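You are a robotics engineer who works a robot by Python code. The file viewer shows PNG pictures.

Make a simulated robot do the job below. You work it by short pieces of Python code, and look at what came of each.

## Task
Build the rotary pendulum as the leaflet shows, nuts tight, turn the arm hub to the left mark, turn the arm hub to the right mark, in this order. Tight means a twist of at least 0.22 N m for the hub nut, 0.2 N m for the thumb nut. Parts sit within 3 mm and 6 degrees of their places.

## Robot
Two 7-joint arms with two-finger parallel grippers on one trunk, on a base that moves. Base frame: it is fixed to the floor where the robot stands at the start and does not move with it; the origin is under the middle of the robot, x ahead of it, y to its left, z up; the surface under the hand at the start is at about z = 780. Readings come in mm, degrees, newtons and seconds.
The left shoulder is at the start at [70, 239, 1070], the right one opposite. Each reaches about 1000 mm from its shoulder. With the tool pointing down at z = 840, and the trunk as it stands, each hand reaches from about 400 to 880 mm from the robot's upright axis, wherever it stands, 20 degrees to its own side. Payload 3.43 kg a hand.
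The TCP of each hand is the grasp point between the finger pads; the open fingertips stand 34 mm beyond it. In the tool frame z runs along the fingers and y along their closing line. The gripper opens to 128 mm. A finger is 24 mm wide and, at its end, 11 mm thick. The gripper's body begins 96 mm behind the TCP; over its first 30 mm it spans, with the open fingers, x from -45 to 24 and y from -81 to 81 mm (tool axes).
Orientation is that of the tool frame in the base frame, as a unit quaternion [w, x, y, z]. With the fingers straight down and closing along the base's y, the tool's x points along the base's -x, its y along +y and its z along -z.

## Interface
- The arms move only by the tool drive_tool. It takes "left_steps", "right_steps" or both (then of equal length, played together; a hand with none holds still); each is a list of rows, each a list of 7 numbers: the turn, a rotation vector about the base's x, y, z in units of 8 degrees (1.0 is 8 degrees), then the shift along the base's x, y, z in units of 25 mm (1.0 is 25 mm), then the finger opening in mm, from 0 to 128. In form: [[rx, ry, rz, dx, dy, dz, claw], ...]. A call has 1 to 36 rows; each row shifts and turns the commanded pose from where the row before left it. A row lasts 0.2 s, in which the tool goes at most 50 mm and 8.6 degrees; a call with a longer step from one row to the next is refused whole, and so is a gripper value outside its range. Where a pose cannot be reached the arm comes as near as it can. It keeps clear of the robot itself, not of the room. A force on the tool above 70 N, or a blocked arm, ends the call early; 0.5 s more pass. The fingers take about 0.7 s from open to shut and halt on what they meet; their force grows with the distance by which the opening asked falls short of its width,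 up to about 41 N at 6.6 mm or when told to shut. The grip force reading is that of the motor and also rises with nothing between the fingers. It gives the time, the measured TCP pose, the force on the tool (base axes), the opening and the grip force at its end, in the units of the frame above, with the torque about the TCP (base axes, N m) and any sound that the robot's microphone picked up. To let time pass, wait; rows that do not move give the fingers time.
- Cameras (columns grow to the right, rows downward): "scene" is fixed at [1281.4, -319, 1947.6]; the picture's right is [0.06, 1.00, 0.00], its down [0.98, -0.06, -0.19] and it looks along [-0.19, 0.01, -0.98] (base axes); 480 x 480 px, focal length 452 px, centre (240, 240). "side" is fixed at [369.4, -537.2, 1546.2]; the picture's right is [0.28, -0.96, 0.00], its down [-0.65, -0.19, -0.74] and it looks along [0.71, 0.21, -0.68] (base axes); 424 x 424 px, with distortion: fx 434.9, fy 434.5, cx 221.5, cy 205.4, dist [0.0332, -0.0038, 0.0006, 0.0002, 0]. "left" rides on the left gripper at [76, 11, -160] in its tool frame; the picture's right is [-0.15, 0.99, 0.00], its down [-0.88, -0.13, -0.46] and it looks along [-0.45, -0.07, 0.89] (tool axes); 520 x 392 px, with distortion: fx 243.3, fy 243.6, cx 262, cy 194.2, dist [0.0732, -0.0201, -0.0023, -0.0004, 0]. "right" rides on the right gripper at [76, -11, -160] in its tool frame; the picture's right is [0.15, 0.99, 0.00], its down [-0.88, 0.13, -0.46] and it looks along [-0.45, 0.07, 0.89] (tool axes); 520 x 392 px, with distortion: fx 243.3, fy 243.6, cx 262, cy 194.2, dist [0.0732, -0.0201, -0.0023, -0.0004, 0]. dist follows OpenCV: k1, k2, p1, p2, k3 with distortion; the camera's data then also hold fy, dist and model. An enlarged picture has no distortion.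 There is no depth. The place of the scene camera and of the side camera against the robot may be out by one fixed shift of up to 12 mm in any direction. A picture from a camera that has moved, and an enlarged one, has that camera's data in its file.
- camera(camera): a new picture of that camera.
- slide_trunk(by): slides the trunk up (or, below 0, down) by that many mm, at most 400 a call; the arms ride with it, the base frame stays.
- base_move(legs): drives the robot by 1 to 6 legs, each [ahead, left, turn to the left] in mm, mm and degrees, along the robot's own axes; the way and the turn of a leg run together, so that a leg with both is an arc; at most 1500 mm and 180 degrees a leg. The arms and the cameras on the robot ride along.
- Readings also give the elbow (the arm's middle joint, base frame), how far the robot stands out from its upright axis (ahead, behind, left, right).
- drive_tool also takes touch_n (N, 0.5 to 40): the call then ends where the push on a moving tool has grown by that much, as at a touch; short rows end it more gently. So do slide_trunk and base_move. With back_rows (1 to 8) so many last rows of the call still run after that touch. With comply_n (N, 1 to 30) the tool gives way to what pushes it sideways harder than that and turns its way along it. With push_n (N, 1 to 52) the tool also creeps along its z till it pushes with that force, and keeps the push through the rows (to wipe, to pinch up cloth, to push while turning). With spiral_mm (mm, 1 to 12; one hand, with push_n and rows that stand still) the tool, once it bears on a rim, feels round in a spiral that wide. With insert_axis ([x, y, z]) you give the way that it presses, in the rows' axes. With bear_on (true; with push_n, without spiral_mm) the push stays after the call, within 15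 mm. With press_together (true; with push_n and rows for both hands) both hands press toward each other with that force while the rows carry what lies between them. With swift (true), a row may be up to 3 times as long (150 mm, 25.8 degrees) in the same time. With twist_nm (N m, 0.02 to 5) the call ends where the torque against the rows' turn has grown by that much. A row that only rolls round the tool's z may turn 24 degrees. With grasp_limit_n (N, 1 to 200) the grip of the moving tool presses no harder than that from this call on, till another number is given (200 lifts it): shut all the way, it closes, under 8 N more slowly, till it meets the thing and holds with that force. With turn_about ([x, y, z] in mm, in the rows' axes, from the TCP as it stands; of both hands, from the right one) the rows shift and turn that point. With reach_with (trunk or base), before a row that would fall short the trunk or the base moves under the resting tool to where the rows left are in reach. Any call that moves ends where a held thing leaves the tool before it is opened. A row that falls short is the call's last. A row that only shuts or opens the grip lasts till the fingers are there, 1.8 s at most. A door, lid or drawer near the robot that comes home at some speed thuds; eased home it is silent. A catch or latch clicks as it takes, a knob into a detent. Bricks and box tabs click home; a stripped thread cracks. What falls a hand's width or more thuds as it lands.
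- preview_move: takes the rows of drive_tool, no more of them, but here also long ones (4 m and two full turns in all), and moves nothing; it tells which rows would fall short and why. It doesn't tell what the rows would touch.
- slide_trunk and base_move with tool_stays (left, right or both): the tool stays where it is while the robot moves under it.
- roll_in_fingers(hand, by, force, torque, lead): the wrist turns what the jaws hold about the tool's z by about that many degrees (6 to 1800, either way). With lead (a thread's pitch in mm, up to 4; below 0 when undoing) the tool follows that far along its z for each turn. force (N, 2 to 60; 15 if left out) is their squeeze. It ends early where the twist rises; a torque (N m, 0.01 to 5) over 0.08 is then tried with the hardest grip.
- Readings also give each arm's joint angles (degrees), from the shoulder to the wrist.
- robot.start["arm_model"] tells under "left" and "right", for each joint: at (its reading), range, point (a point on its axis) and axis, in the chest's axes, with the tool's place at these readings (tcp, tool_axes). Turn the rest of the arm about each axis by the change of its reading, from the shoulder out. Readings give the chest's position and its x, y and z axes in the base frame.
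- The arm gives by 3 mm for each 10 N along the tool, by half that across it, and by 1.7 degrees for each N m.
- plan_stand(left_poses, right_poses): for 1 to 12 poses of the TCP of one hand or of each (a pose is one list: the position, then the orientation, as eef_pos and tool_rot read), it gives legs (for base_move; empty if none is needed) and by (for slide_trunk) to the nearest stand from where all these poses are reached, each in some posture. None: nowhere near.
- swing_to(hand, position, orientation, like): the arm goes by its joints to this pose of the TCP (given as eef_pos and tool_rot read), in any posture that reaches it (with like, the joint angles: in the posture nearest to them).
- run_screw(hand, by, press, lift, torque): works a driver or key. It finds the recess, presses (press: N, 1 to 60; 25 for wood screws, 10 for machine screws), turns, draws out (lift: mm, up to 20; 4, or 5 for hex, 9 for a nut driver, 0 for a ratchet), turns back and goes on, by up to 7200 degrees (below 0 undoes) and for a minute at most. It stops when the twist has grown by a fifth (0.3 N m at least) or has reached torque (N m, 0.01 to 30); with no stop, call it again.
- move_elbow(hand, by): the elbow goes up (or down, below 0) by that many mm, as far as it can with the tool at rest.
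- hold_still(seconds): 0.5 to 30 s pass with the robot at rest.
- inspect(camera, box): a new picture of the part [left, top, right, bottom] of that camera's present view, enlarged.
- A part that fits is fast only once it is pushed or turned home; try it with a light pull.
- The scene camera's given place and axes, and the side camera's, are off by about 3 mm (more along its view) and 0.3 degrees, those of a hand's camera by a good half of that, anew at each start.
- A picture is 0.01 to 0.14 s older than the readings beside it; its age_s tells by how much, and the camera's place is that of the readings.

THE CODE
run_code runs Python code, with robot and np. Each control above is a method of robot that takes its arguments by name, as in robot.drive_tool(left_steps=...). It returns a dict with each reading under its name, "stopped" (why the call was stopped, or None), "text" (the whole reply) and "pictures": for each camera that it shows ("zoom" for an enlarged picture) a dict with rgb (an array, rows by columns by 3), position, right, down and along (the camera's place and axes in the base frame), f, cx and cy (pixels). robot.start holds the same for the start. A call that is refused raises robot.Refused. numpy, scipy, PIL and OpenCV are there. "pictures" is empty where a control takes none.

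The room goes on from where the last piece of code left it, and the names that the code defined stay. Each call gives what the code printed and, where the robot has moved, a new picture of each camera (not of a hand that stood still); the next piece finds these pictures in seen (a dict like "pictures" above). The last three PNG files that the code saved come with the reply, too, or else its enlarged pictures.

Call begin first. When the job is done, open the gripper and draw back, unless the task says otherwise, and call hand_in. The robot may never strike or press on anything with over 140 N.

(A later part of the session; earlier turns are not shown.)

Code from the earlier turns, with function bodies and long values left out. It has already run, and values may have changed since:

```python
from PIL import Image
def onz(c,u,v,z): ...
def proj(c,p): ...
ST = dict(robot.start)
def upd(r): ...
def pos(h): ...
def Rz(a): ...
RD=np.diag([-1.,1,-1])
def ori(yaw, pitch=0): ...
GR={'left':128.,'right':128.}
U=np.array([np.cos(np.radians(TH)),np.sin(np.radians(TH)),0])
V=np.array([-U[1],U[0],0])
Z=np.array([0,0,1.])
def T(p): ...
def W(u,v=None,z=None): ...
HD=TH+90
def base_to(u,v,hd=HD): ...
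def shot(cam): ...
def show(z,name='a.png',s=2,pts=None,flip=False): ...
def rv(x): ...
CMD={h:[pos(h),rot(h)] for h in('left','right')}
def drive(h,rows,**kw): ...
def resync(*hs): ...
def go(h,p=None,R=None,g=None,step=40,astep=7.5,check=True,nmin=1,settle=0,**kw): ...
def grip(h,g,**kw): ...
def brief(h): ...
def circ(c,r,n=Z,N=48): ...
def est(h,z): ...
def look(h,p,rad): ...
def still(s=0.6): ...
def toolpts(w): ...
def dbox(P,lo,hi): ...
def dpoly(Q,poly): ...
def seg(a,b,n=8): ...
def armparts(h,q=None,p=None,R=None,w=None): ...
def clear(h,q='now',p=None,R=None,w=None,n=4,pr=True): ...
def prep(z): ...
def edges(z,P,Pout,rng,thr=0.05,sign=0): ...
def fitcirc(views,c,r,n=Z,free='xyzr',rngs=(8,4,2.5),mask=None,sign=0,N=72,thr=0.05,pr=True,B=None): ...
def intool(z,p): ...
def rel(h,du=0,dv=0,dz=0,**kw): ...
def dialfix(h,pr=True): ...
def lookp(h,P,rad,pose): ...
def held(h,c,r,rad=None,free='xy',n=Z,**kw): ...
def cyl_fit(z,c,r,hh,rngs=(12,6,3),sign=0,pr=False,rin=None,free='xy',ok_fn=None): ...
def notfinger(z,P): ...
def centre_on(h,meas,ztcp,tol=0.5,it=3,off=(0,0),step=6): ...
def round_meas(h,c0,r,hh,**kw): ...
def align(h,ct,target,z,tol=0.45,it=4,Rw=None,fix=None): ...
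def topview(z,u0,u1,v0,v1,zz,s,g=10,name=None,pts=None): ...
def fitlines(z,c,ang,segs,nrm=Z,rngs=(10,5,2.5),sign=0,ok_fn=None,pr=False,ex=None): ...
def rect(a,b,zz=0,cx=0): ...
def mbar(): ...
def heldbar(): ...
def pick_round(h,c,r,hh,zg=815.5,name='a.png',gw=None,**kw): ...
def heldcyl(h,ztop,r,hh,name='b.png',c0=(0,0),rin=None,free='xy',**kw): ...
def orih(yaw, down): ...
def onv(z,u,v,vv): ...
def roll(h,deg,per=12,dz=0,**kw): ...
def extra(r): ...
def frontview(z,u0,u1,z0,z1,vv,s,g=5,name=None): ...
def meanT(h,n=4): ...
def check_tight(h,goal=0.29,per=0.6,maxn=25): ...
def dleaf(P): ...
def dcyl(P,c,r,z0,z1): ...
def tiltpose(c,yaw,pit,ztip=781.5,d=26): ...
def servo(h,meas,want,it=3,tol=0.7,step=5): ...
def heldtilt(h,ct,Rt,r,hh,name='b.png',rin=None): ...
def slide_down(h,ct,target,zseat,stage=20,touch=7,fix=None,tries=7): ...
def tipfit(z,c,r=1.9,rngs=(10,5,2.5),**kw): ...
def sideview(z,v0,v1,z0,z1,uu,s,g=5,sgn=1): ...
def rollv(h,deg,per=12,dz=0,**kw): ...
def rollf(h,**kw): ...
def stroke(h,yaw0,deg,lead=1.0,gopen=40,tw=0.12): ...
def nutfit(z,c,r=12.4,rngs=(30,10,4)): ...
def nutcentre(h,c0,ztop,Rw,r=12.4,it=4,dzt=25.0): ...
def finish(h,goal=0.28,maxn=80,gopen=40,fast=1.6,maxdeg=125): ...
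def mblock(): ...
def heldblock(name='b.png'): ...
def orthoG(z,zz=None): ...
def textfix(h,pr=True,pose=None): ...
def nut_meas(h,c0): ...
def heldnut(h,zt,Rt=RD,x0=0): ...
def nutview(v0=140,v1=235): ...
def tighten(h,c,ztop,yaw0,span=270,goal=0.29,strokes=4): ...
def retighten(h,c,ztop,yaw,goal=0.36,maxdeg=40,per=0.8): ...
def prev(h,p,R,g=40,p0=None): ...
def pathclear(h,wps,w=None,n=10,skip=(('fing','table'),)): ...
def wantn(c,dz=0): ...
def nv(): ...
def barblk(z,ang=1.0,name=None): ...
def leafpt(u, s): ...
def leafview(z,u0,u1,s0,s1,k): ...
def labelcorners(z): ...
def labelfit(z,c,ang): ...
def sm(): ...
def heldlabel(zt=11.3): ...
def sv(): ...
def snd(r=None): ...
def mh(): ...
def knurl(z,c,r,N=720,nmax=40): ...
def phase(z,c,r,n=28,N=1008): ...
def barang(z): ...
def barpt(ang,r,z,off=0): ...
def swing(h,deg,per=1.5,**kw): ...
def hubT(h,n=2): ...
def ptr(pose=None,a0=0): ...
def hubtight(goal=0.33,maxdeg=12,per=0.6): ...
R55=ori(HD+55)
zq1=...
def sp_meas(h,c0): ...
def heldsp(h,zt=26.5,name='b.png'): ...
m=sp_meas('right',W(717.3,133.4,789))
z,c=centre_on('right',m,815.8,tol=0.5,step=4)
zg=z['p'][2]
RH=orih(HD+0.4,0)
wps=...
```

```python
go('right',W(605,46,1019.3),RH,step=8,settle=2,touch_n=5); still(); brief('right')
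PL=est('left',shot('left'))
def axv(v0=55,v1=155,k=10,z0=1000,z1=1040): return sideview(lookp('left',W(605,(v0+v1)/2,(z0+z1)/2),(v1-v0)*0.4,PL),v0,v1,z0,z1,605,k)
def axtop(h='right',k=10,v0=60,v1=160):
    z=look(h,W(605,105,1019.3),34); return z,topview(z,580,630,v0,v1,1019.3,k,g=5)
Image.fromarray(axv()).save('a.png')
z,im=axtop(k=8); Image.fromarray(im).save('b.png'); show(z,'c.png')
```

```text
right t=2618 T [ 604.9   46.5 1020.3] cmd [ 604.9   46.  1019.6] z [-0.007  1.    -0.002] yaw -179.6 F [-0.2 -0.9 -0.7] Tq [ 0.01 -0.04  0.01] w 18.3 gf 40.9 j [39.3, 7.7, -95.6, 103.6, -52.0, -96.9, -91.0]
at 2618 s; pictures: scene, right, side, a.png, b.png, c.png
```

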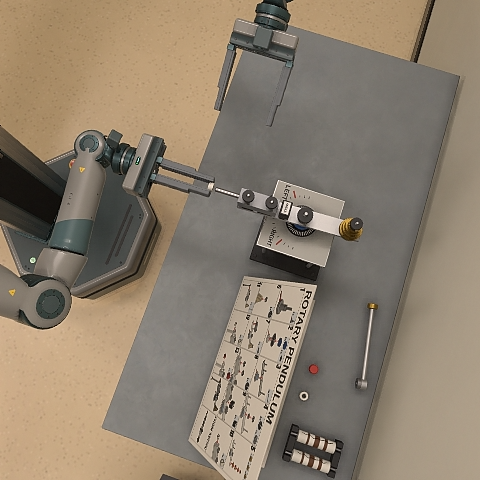

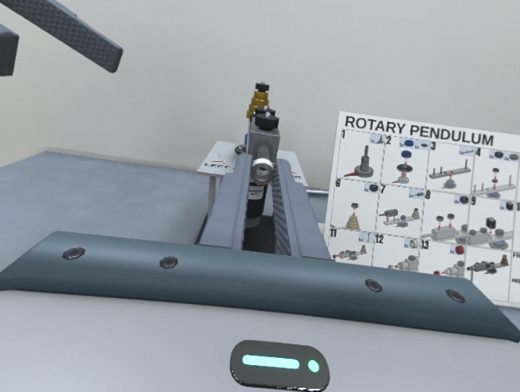

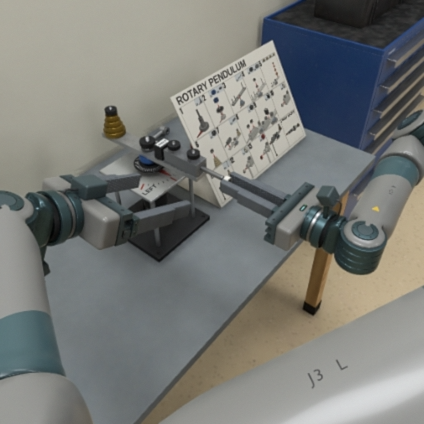

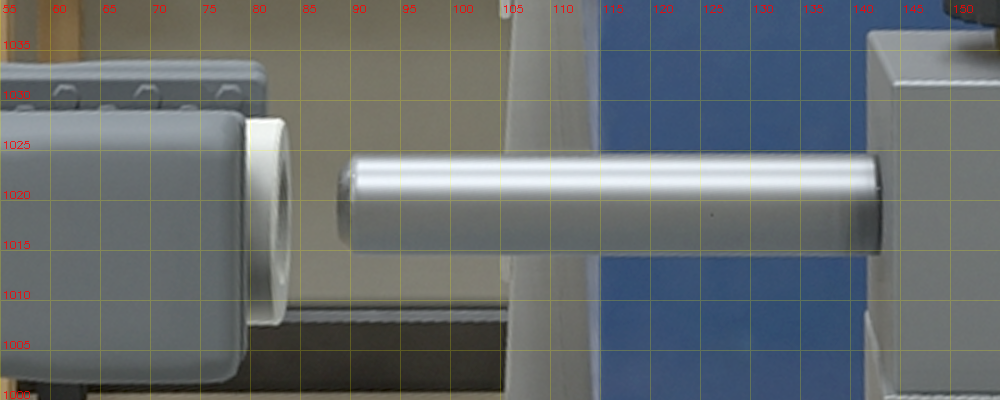

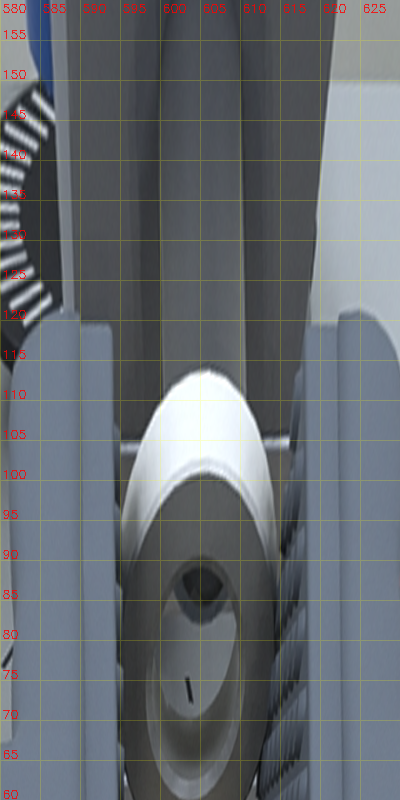

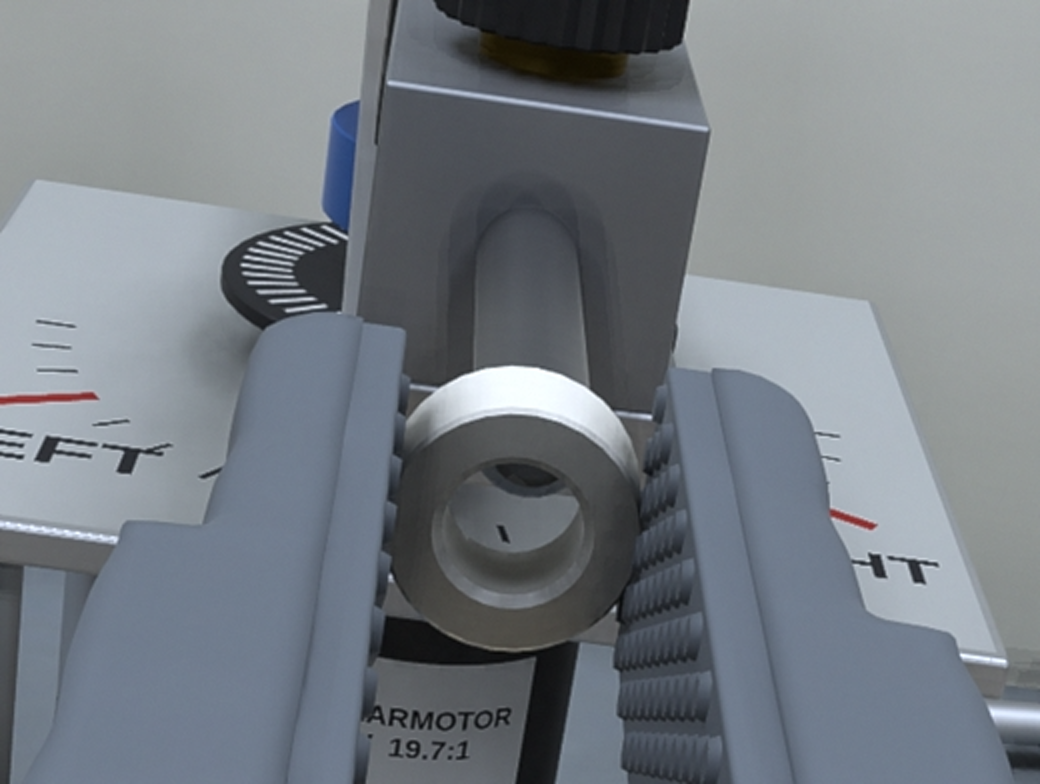

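```python
print(T(z['p']+z['R']@np.array([-0.55,0.05,36.2])))
go('right',CMD['right'][0]+0.4*U+3*V+1.7*Z,RH,step=2,settle=2,touch_n=4,check=False); still(); brief('right')
Image.fromarray(axv(65,125,16,1003,1037)).save('a.png')
z,im=axtop(k=8); Image.fromarray(im).save('b.png'); print(T(z['p']+z['R']@np.array([-0.55,0.05,36.2])))
```

```text
[ 604.338   83.055 1019.503]
right t=2620 T [ 605.9   50.7 1021.5] cmd [ 605.5   49.4 1021.3] z [-0.007  1.    -0.001] yaw -179.6 F [-0.5  0.4 -0.3] Tq [-0.01 -0.    0.  ] w 18.3 gf 41.3 j [39.5, 7.8, -95.3, 103.7, -51.7, -96.7, -91.1]
[ 605.427   86.599 1020.622]
at 2620 s; pictures: scene, side, a.png, b.png
```

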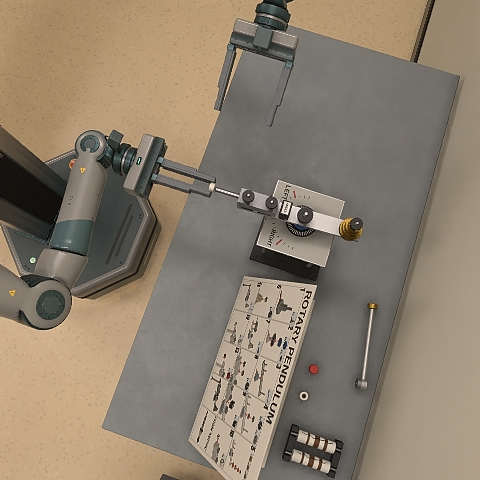

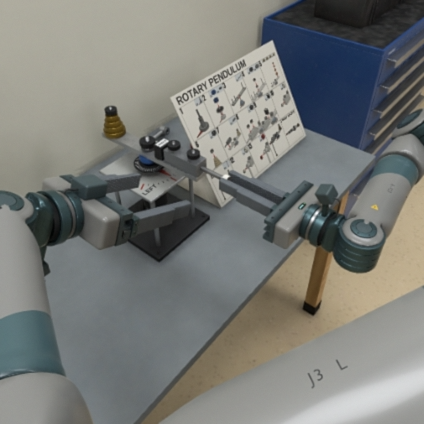

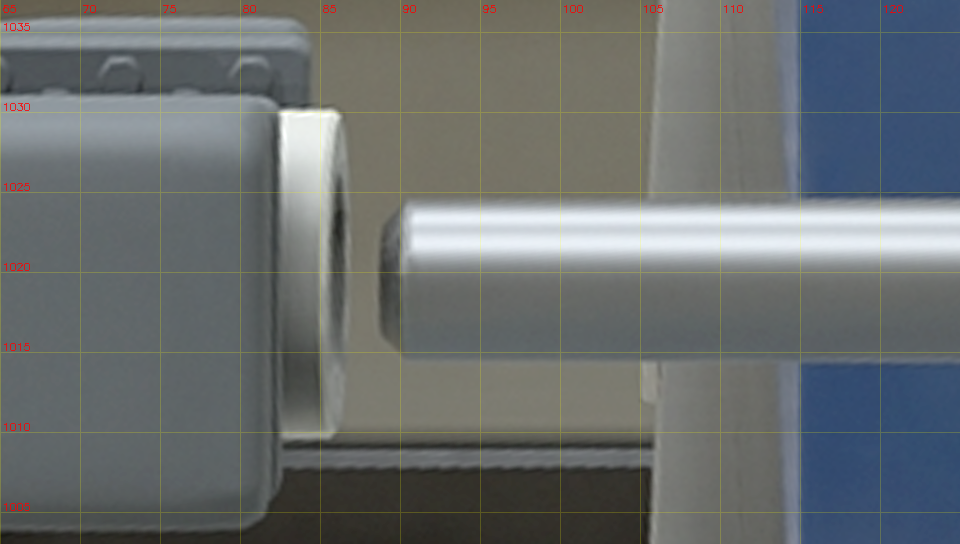

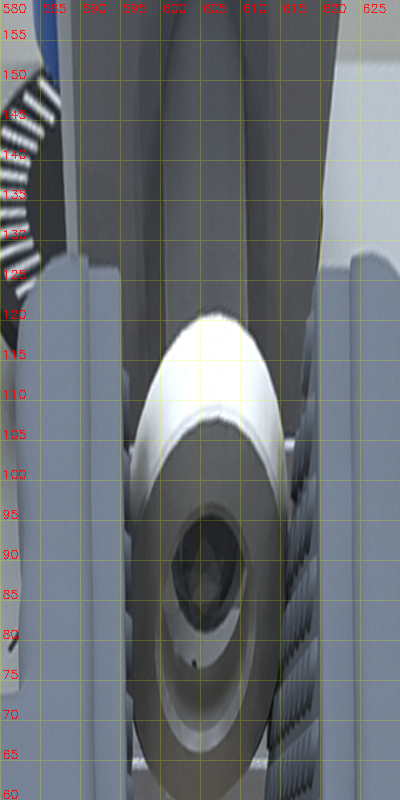

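```python
def slide_in(h,total,d,stages=(10,15,15,30),touch=5,step=1.5):
    done=0; v0=pos(h)@d
    for s in stages:
        s=min(s,total-done)
        if s<=0: break
        r=go(h,CMD[h][0]+s*d,step=step,touch_n=touch,check=False); stp=r['stopped']; sn=snd(r); done+=s
        t,f,o=meanT(h,2); print('  went %.1f'%(pos(h)@d-v0),'T',T(pos(h)).round(1),'F',f.round(1),'Tq',t.round(2),sn)
        if stp or f[1]<-4: return True
        c=np.clip(np.array([f[0],f[2]])*0.2,-0.8,0.8)*(np.abs([f[0],f[2]])>1.0)
        if np.any(c): drive(h,[[0,0,0,*map(float,(c[0]*U+c[1]*Z)/25),GR[h]]])
    return False
dax=Rz(0.4)@V
drive('right',[[0,0,0,*map(float,(0.3*U-0.3*Z)/25),0]])
hit=slide_in('right',59,dax)
Image.fromarray(axv(95,155,14,1003,1037)).save('a.png')
```

```text
went 9.6 T [ 603.8   60.3 1020.6] F [ 0.4  0.8 -0.4] Tq [0.01 0.01 0.  ] []
  went 23.8 T [ 605.3   74.5 1020.7] F [-0.2 -0.5 -0.8] Tq [ 0.    0.01 -0.  ] []
  went 39.2 T [ 605.1   89.9 1021.3] F [-0.2 -0.1  0.4] Tq [-0.   -0.02 -0.  ] []
  went 56.1 T [ 605.   106.8 1020.5] F [ 0.5 -5.2  0.7] Tq [ 0.    0.   -0.05] []
at 2634 s; pictures: scene, right, side, a.png
```

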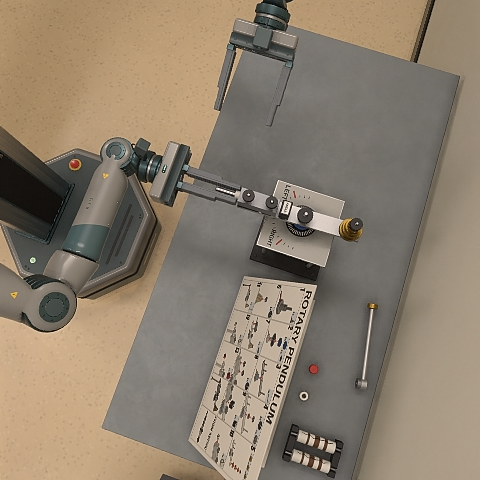

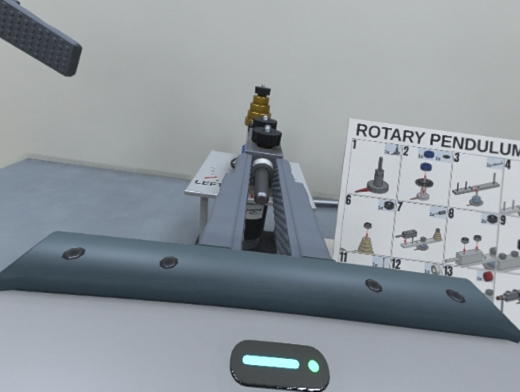

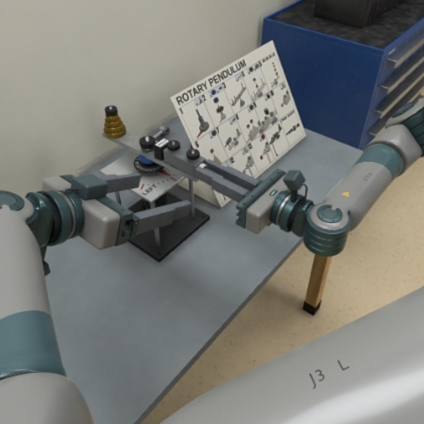

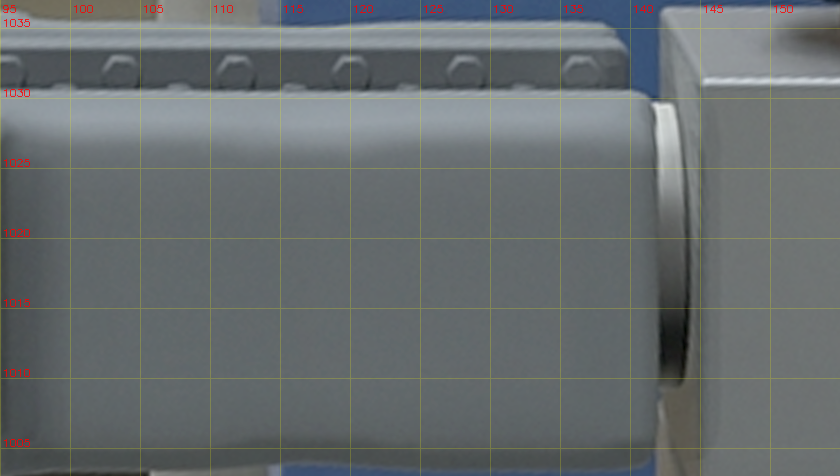

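```python
grip('right',36); still(0.5); resync('right'); go('right',CMD['right'][0]-85*dax,step=8,touch_n=5); brief('right')
Image.fromarray(axv(80,155,12,1003,1037)).save('a.png')
wps=[(W(720,20,1040),orih(HD,35)),(W(780,60,1100),orih(HD,75)),(W(800,140,1150),ori(HD+170))]
if pathclear('right',wps,36)>15:
    for p,R in wps: go('right',p,R,step=30); print(ST['right_joint angles'])
clear('right')
```

```text
right t=2640 T [ 604.6   24.2 1020.3] cmd [ 604.9   23.  1021.4] z [-0.006  1.    -0.003] yaw -179.6 F [-0.4  1.3  0. ] Tq [0.02 0.01 0.01] w 35.4 gf 0.0 j [37.4, 7.6, -96.1, 105.9, -54.1, -98.7, -93.0]
path [(48, 'fing', 'blk', 0.1), (87, 'fing', 'blk', 0.0), (137, 'fing', 'blk', 0.1)]
[39.6, 20.6, -76.1, 131.7, -10.9, -106.9, -107.2]
[58.2, 24.0, -55.9, 118.6, 54.2, -115.6, -107.9]
[75.6, 23.6, -63.9, 91.2, 76.4, -109.8, -108.7]
right clear [(157, 'fing', 'blk'), (177, 'fing', 'bar'), (195, 'body', 'blk'), (204, 'fing', 'leaf')]
at 2645 s; pictures: scene, right, side, a.png
```

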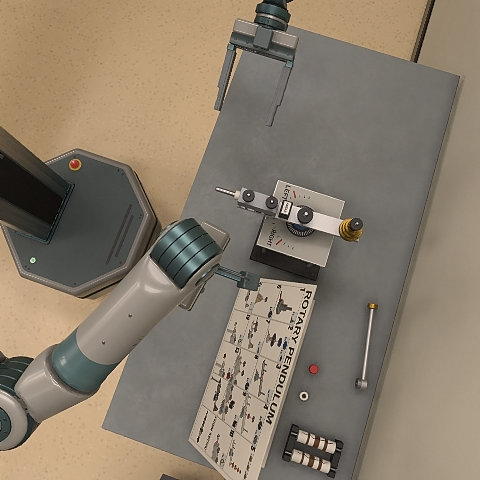

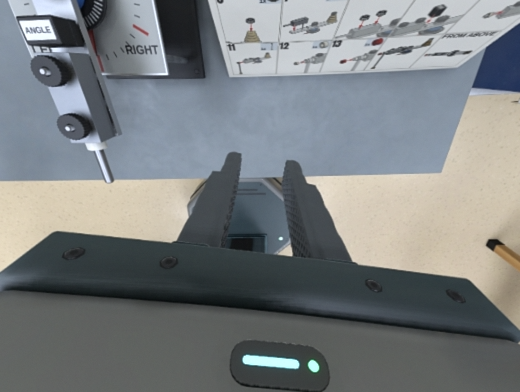

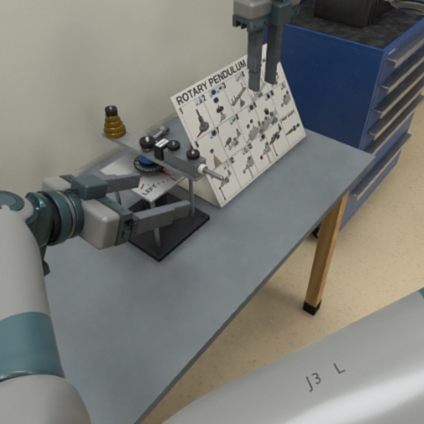

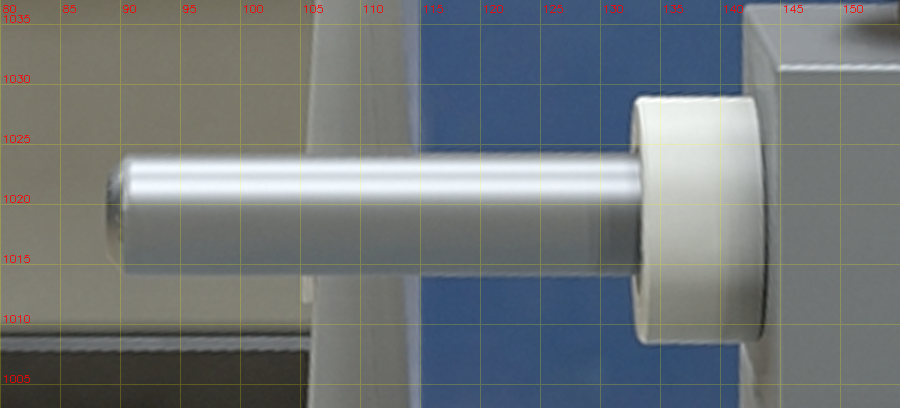

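```python
go('left',W(400,10,1110),ori(HD-90,55),step=30); clear('left')
go('right',W(820,110,1150),ori(HD+100),g=70,step=30)
base_to(650,-205); resync(); brief('right'); brief('left'); clear('left'); clear('right')
go('right',W(770,470,1130),ori(HD+90),step=25,settle=2); still(); clear('right')
zp=look('right',W(800,547,790),125); show(zp,'a.png')
Image.fromarray(topview(zp,680,930,500,600,792,4,g=10)).save('b.png')
```

```text
left clear [(181, 'fing', 'blk'), (198, 'fing', 'bar'), (216, 'fing', 'stand'), (265, 'body', 'blk')]
base [ 650.799 -210.737    0.   ] 67.0 None
right t=2652 T [ 797.6  403.3 1150.5] cmd [ 797.6  403.3 1150.5] z [ 0.005 -0.003 -1.   ] yaw 99.7 F [-0.8  0.3 -0.1] Tq [ 0.01  0.02 -0.04] w 70.5 gf 0.0 j [82.8, 30.4, -75.7, 98.8, 85.2, -101.6, -33.4]
left t=2652 T [ 379.3  306.4 1109.4] cmd [ 379.3  306.4 1109.4] z [ 0.819 -0.005 -0.573] yaw -90.3 F [-0.1 -0.4  0.2] Tq [ 0.01  0.03 -0.02] w 99.9 gf 0.1 j [54.3, 71.3, -63.8, 107.9, 128.4, -59.2, -71.9]
left clear [(186, 'fing', 'wts'), (190, 'fing', 'stand'), (193, 'fing', 'blk'), (201, 'fing', 'bar')]
right clear [(83, 'fing', 'leaf'), (118, 'body', 'wall'), (134, 'wrist', 'wall'), (150, 'fing', 'wall')]
right clear [(55, 'body', 'wall'), (71, 'wrist', 'wall'), (85, 'fing', 'leaf'), (85, 'fing', 'wall')]
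at 2654 s; pictures: scene, right, left, side, a.png, b.png
```

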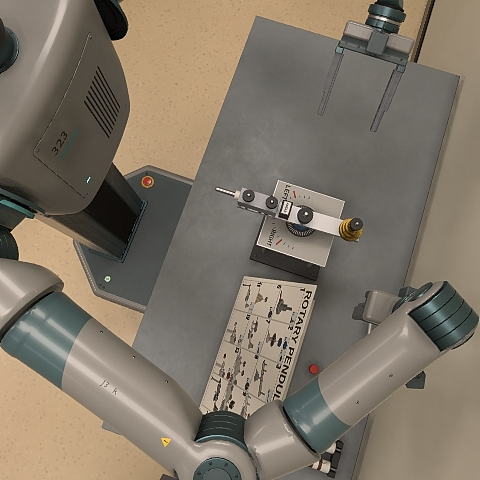

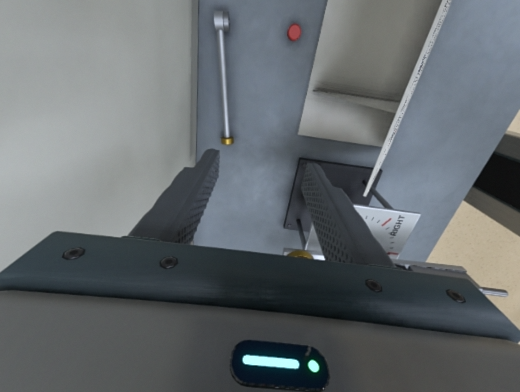

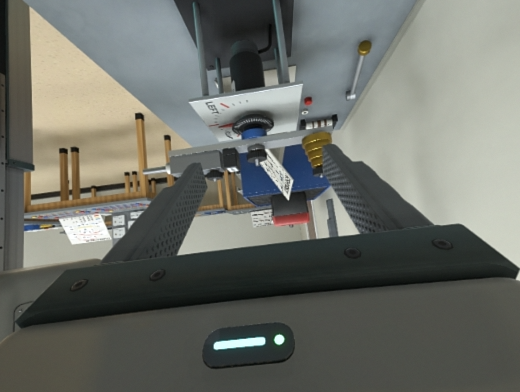

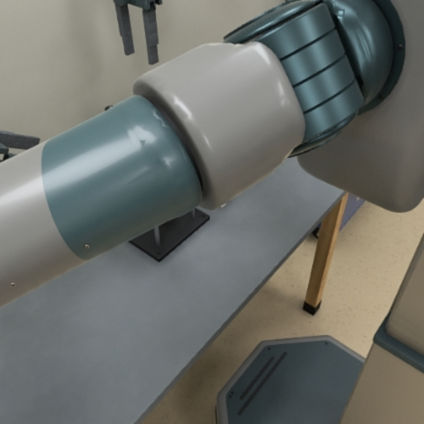

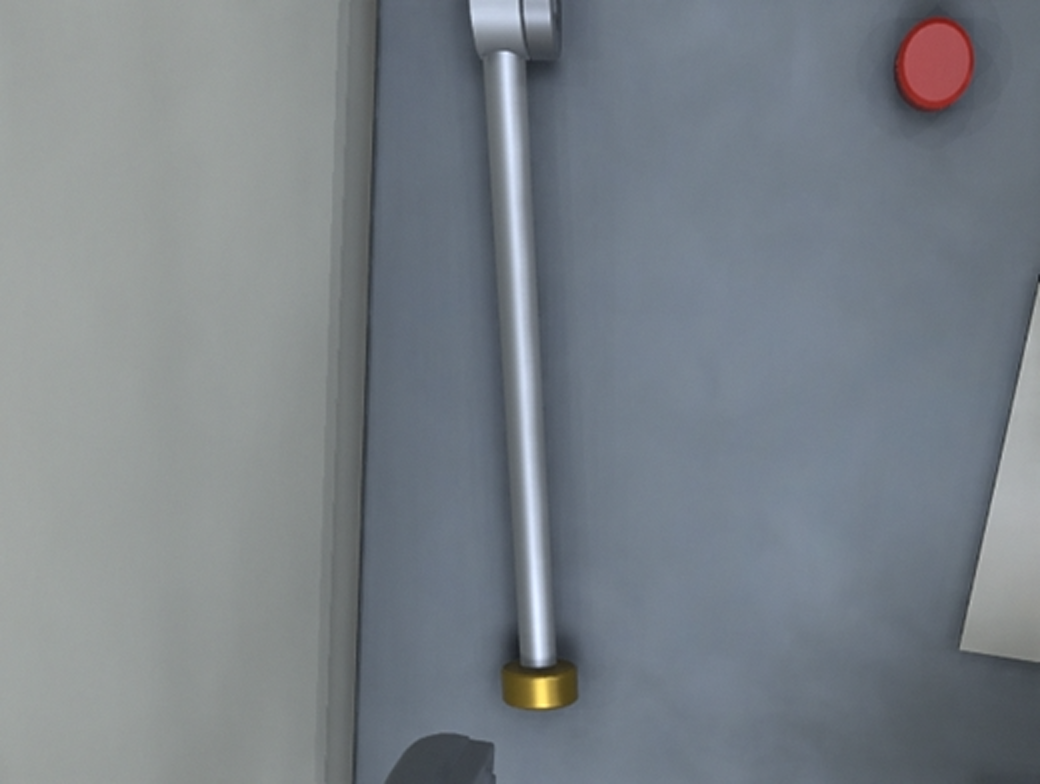

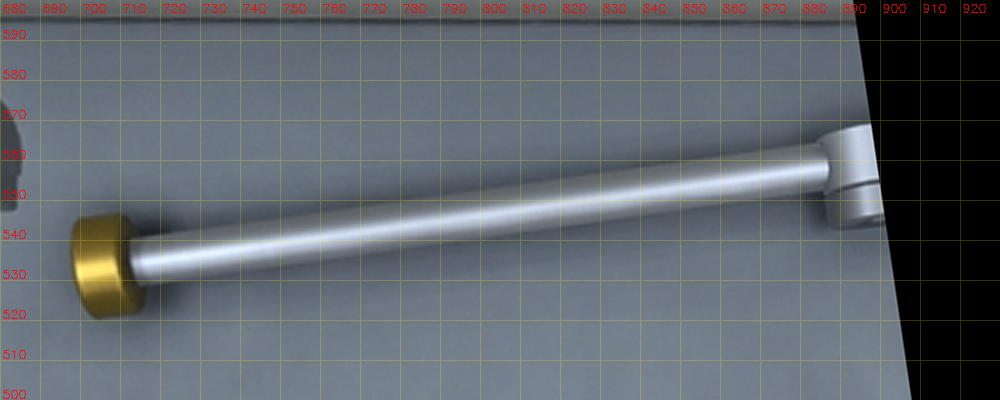

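```python
PA=7.5; drod=Rz(PA)@U
ALPHA=16
Rg=rv(ALPHA*drod)@ori(HD+90+PA)
G=W(748,539.2,793)
pg=G-(34-6.5)*Rg[:,2]
print(T(pg),clear('right',None,pg,Rg,24,n=6)[:0])
def elbow(h,by):
    r=upd(robot.move_elbow(hand=h,by=by)); resync(h); print('elbow',T(ST[h+'_elbow']) if h+'_elbow' in ST else [k for k in ST if 'elbow' in k],r['stopped']); return r
go('right',[pg[0],pg[1],1110],Rg,g=26,step=15,settle=2); clear('right'); print(ST['right_joint angles'])
elbow('right',80); clear('right'); print(ST['right_joint angles'])
for zz in (1050,1000,950,910,880):
    go('right',[pg[0],pg[1],zz],Rg,step=15,touch_n=8); c=clear('right'); print(zz,ST['right_joint angles'])
    if min(x[0] for x in c if x[2]=='leaf')<50 or ST['stopped']: break
```

```text
right clear [(16, 'body', 'wall'), (17, 'fing', 'table'), (38, 'body', 'leaf'), (42, 'fing', 'wall'), (44, 'wrist', 'leaf'), (71, 'flange', 'leaf')]
[748.989 531.685 819.435] []
right clear [(16, 'body', 'wall'), (41, 'fing', 'wall'), (74, 'wrist', 'wall'), (76, 'cam', 'wall')]
[80.5, 21.8, -78.1, 82.6, 67.6, -86.6, -39.5]
elbow [1028.514  262.217 1383.4  ] None
right clear [(17, 'body', 'wall'), (42, 'fing', 'wall'), (73, 'wrist', 'wall'), (77, 'cam', 'wall')]
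[93.0, 22.0, -99.3, 82.6, 80.4, -72.3, -35.3]
right clear [(17, 'body', 'wall'), (42, 'fing', 'wall'), (72, 'wrist', 'wall'), (78, 'cam', 'wall')]
1050 [88.6, 21.3, -101.5, 81.0, 76.9, -68.0, -34.6]
right clear [(17, 'body', 'wall'), (42, 'fing', 'wall'), (68, 'body', 'leaf'), (73, 'wrist', 'wall')]
1000 [84.2, 20.5, -102.3, 78.7, 73.5, -64.9, -34.5]
right clear [(15, 'body', 'wall'), (41, 'fing', 'wall'), (57, 'body', 'leaf'), (69, 'wrist', 'wall')]
950 [81.0, 18.8, -104.3, 74.6, 72.4, -61.4, -35.3]
right clear [(17, 'body', 'wall'), (42, 'fing', 'wall'), (49, 'body', 'leaf'), (66, 'wrist', 'leaf')]
910 [77.5, 17.8, -104.7, 71.7, 69.9, -58.6, -35.5]
at 2667 s; pictures: scene, right, side
```

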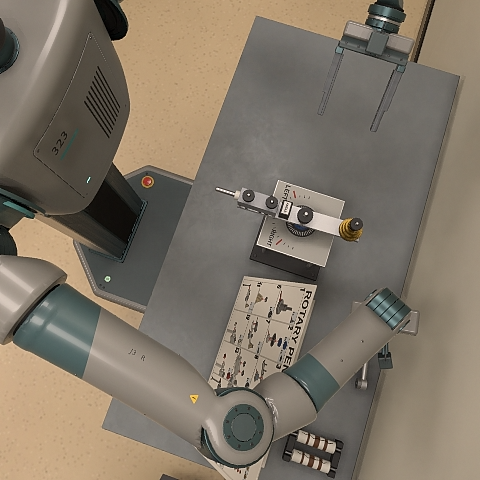

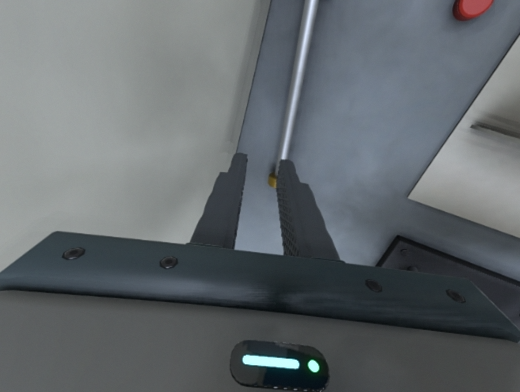

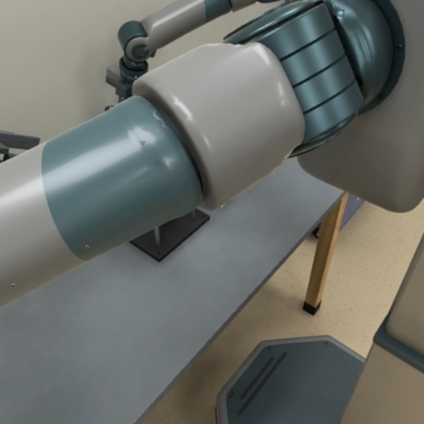

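```python
pre=pg-25*Rg[:,2]
go('right',[pre[0],pre[1],875],Rg,step=10,touch_n=8); c=clear('right',n=7)
if [x[0] for x in c if x[1]=='fore'][0]>40:
    go('right',pre,Rg,step=10,touch_n=8,settle=2); still(); c=clear('right',n=7)
print([x for x in c if x[1]=='fore'][:2]); brief('right')
z=look('right',G+35*drod,62); zr1=z
Image.fromarray(topview(z,690,860,510,575,793,6,g=5)).save('b.png'); show(z,'a.png',pts=[np.array([G+s*drod for s in range(-30,100,5)])])
```

```text
right clear [(21, 'body', 'wall'), (40, 'body', 'leaf'), (41, 'wrist', 'leaf'), (46, 'fing', 'wall'), (50, 'fore', 'leaf'), (72, 'fing', 'table'), (75, 'body', 'stand')]
right clear [(24, 'body', 'wall'), (26, 'fore', 'leaf'), (28, 'wrist', 'leaf'), (34, 'body', 'leaf'), (42, 'fing', 'table'), (49, 'fing', 'wall'), (67, 'flange', 'leaf')]
[(26, 'fore', 'leaf'), (99, 'fore', 'wall')]
right t=2671 T [751.  523.9 844.8] cmd [750.1 524.6 843.8] z [-0.035  0.273 -0.961] yaw 97.5 F [ 0.2  0.7 -0.4] Tq [0.03 0.   0.03] w 26.0 gf 0.0 j [72.0, 15.5, -106.2, 65.6, 67.3, -53.5, -36.3]
at 2671 s; pictures: scene, right, side, b.png, a.png
```

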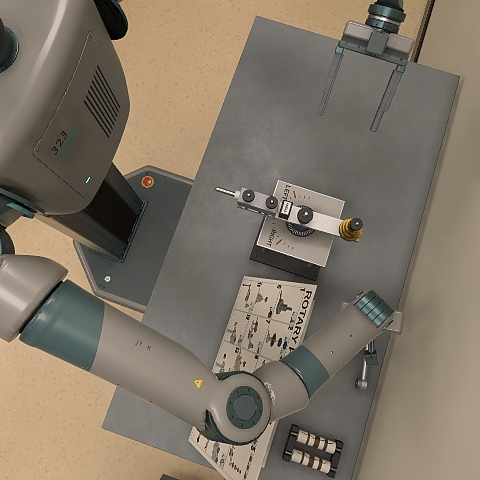

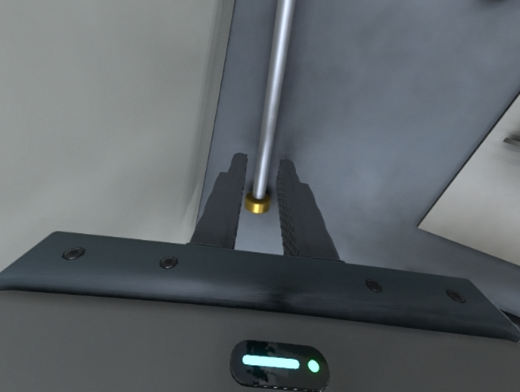

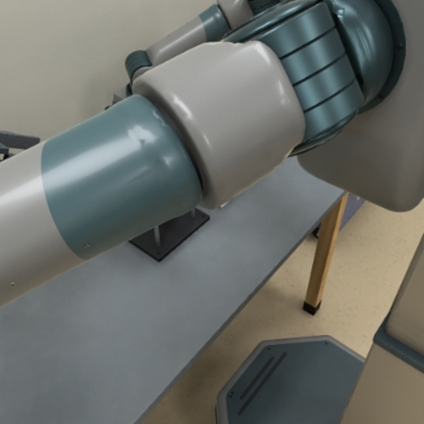

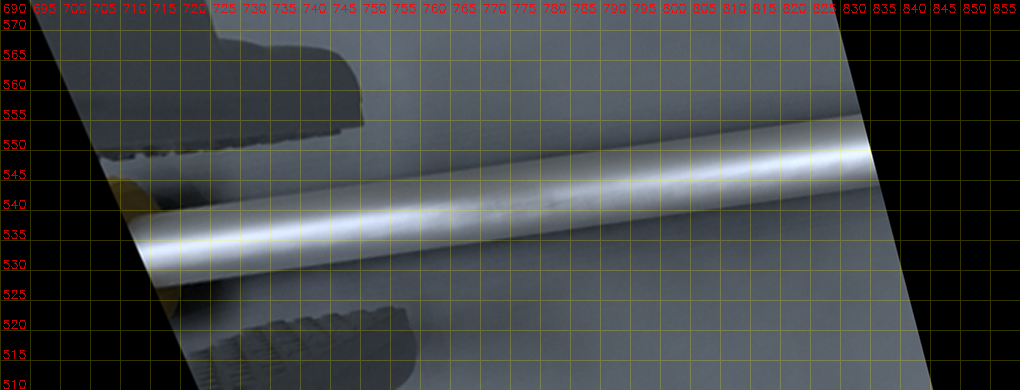

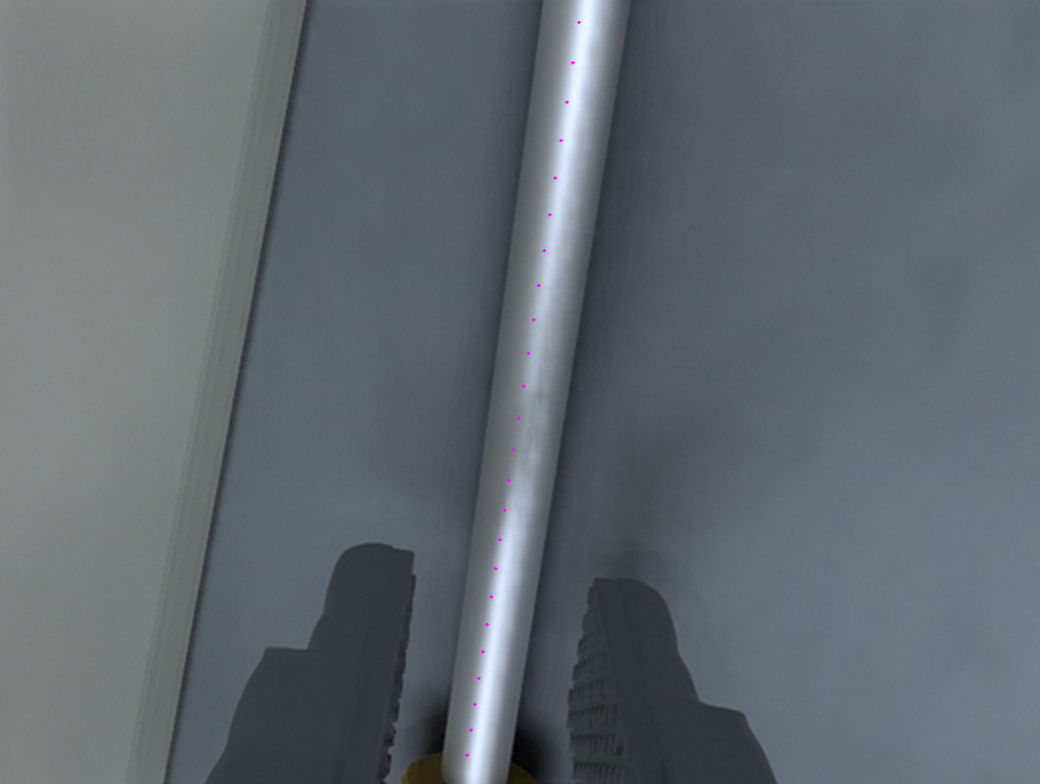

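```python
G=W(748,538.0,793); pg=G-(34-6.5)*Rg[:,2]
e=(pg-25*Rg[:,2])-z['p']; go('right',CMD['right'][0]+e,Rg,g=23,step=3,settle=2,check=False); still()
go('right',CMD['right'][0]+15*Rg[:,2],Rg,step=3,touch_n=5,settle=2); still(); c=clear('right',n=5)
pe,_=est('right',shot('right')); e=pg-pe; print('err',T(pg)-T(pe))
if min(x[0] for x in c if x[2]=='leaf')>14:
    go('right',CMD['right'][0]+e,Rg,step=2,touch_n=4,settle=2); still(); c=clear('right',n=5); brief('right')
    z=look('right',G+20*drod,45); show(z,'a.png',pts=[np.array([G+s*drod for s in range(-30,100,5)])])
```

```text
right clear [(16, 'fore', 'leaf'), (19, 'body', 'wall'), (27, 'fing', 'table'), (31, 'wrist', 'leaf'), (36, 'body', 'leaf')]
err [-0.492  1.367 -9.197]
right clear [(10, 'fore', 'leaf'), (18, 'fing', 'table'), (19, 'body', 'wall'), (31, 'wrist', 'leaf'), (35, 'body', 'leaf')]
right t=2677 T [749.5 528.7 820.3] cmd [748.9 529.4 820. ] z [-0.035  0.272 -0.962] yaw 97.5 F [-0.3  0.1 -0.6] Tq [0.01 0.   0.  ] w 22.9 gf 0.0 j [69.5, 13.4, -105.8, 60.1, 67.7, -51.6, -39.2]
at 2677 s; pictures: scene, right, side, a.png
```

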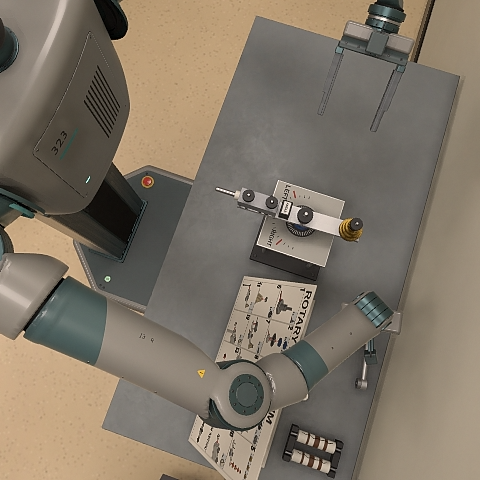

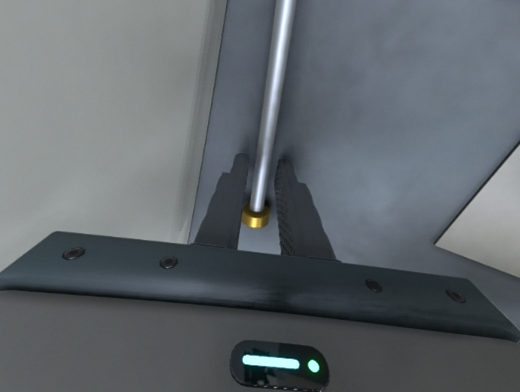

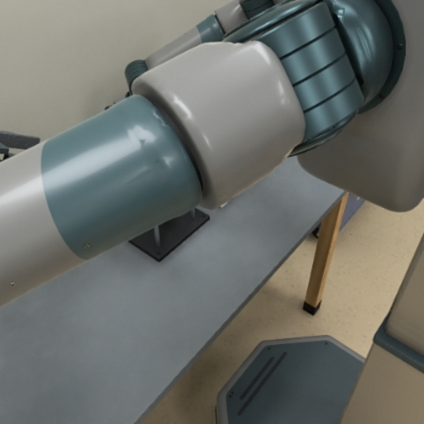

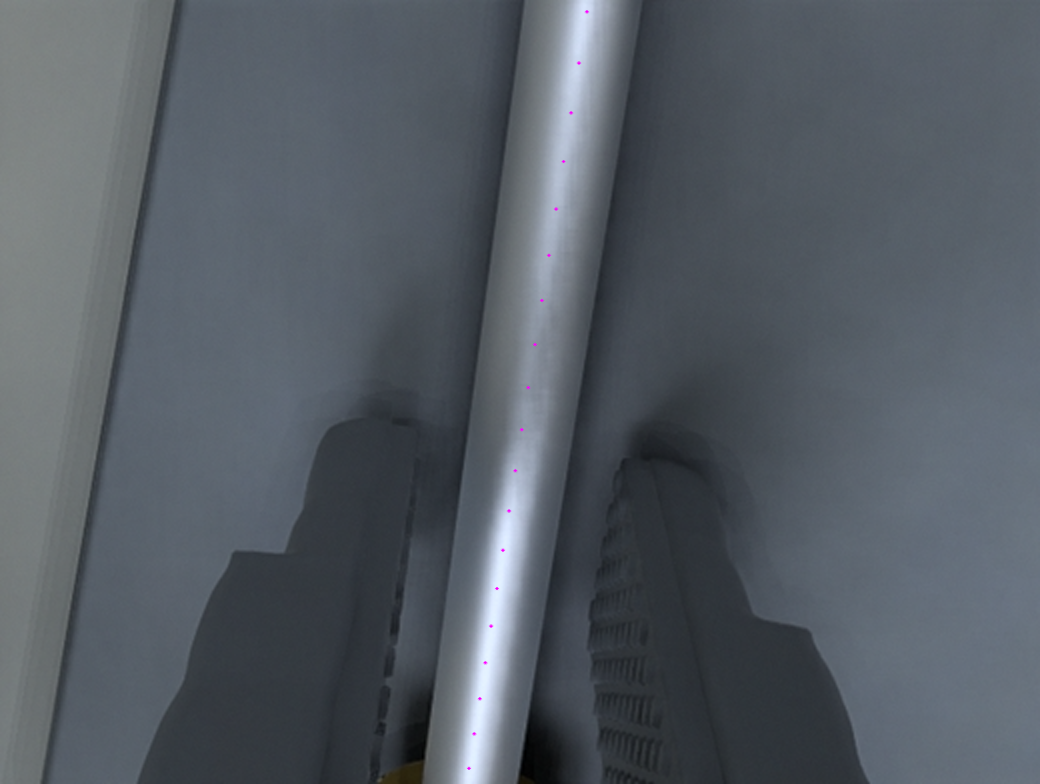

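```python
t0,f0,_=meanT('right',3)
grip('right',0); still(0.5); brief('right')
go('right',CMD['right'][0]+[0,0,15],Rg,step=2); t,f,_=meanT('right',4); print('load',(f-f0).round(2),(t-t0).round(3)); clear('right')
for i in range(2):
    zl=look('left',W(800,545,805),110); 
    z=shot('right'); Image.fromarray(z['rgb']).save('ab'[i]+'.png'); still(3)
t,f,_=meanT('right',4); print('load',(f-f0).round(2),(t-t0).round(3))
show(zl,'c.png',flip=True)
```

```text
right t=2680 T [749.2 528.8 820.4] cmd [749.  529.2 820.1] z [-0.033  0.272 -0.962] yaw 97.6 F [-0.1  1.5  0.5] Tq [ 0.04 -0.05  0.02] w 10.8 gf 41.1 j [69.6, 13.3, -105.9, 60.1, 67.6, -51.7, -39.2]
load [-0.24  0.36 -1.48] [-0.007  0.114 -0.   ]
right clear [(18, 'body', 'wall'), (20, 'fore', 'leaf'), (33, 'wrist', 'leaf'), (36, 'fing', 'table')]
load [-0.25  0.2  -1.85] [0.006 0.117 0.028]
at 2692 s; pictures: scene, right, side, a.png, b.png, c.png
```

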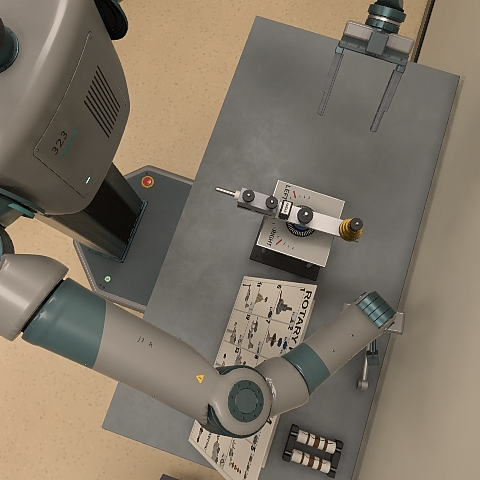

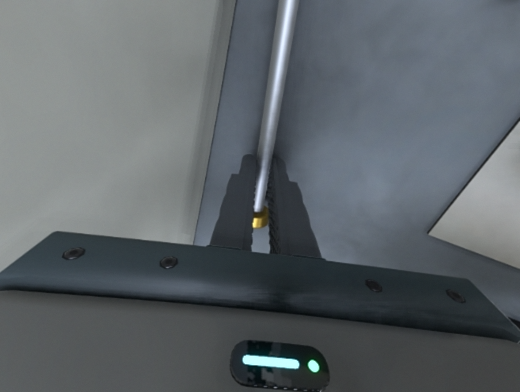

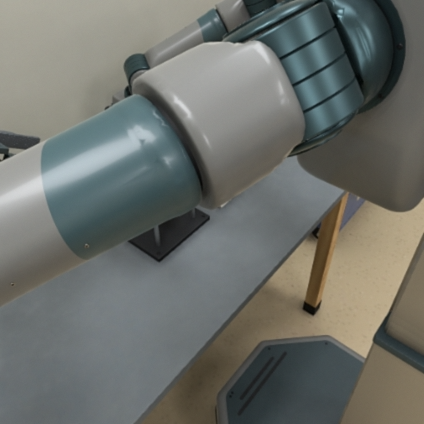

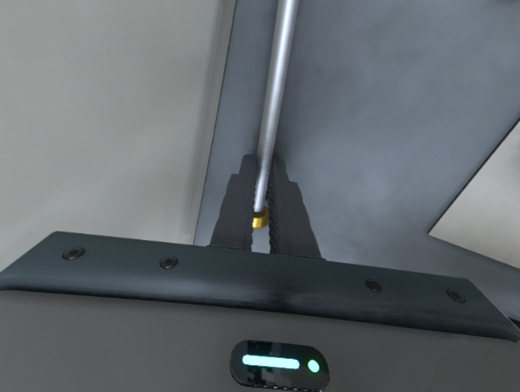

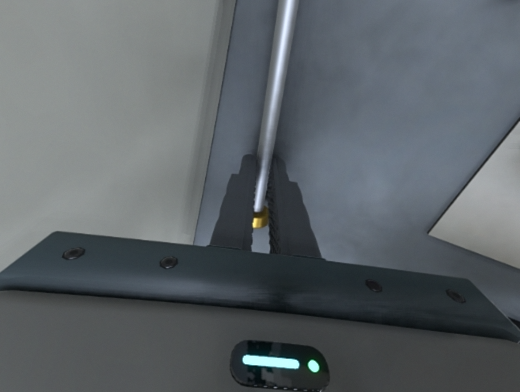

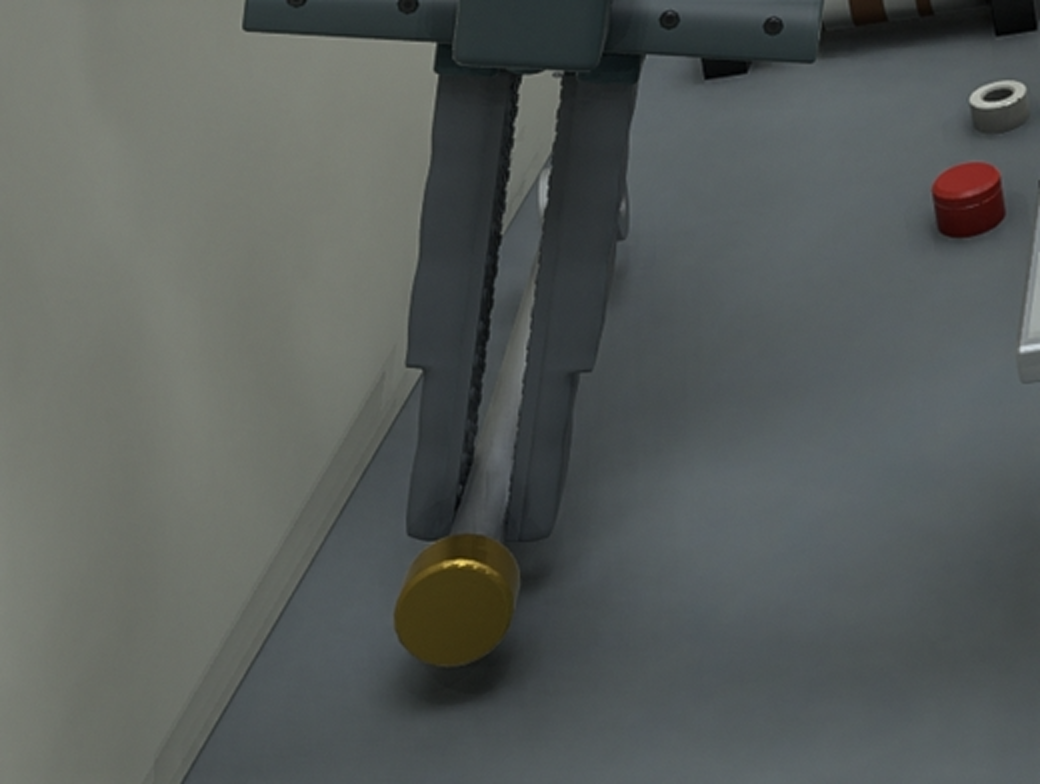

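```python
p=CMD['right'][0]
for zz in (880,960,1060,1160):
    go('right',[p[0],p[1],zz],Rg,step=12,touch_n=8); c=clear('right',n=3)
    if ST['stopped']: raise RuntimeError('touch')
print(ST['right_gripper_width'])
go('right',W(760,400,1160),Rg,step=15)
go('left',W(290,260,1150),ori(HD-40),step=30); clear('left')
base_to(650,-430); resync(); brief('right')
base_to(385,-430); resync(); brief('right'); brief('left'); clear('right'); clear('left')
```

```text
right clear [(18, 'body', 'wall'), (44, 'body', 'leaf'), (46, 'wrist', 'leaf')]
right clear [(17, 'body', 'wall'), (55, 'fing', 'wall'), (58, 'body', 'leaf')]
right clear [(18, 'body', 'wall'), (55, 'fing', 'wall'), (74, 'wrist', 'wall')]
right clear [(19, 'body', 'wall'), (56, 'fing', 'wall'), (76, 'wrist', 'wall')]
10.8
left clear [(244, 'fing', 'blk'), (245, 'fing', 'stand'), (256, 'fing', 'bar'), (263, 'fing', 'shaft')]
base [ 653.158 -428.121    0.   ] 67.0 None
right t=2714 T [ 758.2  178.8 1162. ] cmd [ 758.2  178.8 1162. ] z [-0.039  0.278 -0.96 ] yaw 97.7 F [-0.6  0.9 -1.3] Tq [-0.01  0.09 -0.02] w 10.8 gf 41.3 j [99.1, 31.3, -98.3, 111.7, 80.0, -78.8, -16.5]
base [ 377.78  -430.392    0.   ] 67.4 None
right t=2717 T [ 483.1  178.6 1161.1] cmd [ 483.1  178.6 1161.1] z [-0.041  0.276 -0.96 ] yaw 97.8 F [ 0.1  0.5 -1.4] Tq [-0.05  0.11 -0.01] w 10.8 gf 41.1 j [99.1, 31.3, -98.3, 111.6, 80.1, -78.8, -16.5]
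left t=2717 T [  13.6   36.7 1150.2] cmd [  13.6   36.7 1150.2] z [ 0.002 -0.003 -1.   ] yaw -39.7 F [-0.1  0.1 -0.2] Tq [ 0.   -0.03  0.  ] w 99.9 gf 0.0 j [76.8, 68.8, -69.8, 126.2, 90.8, -99.1, 17.5]
right clear [(122, 'fing', 'blk'), (131, 'fing', 'bar'), (169, 'fing', 'shaft'), (180, 'body', 'blk')]
left clear [(355, 'fing', 'table'), (450, 'body', 'table'), (466, 'box', 'table'), (497, 'flange', 'table')]
at 2717 s; pictures: scene, right, left, side
```

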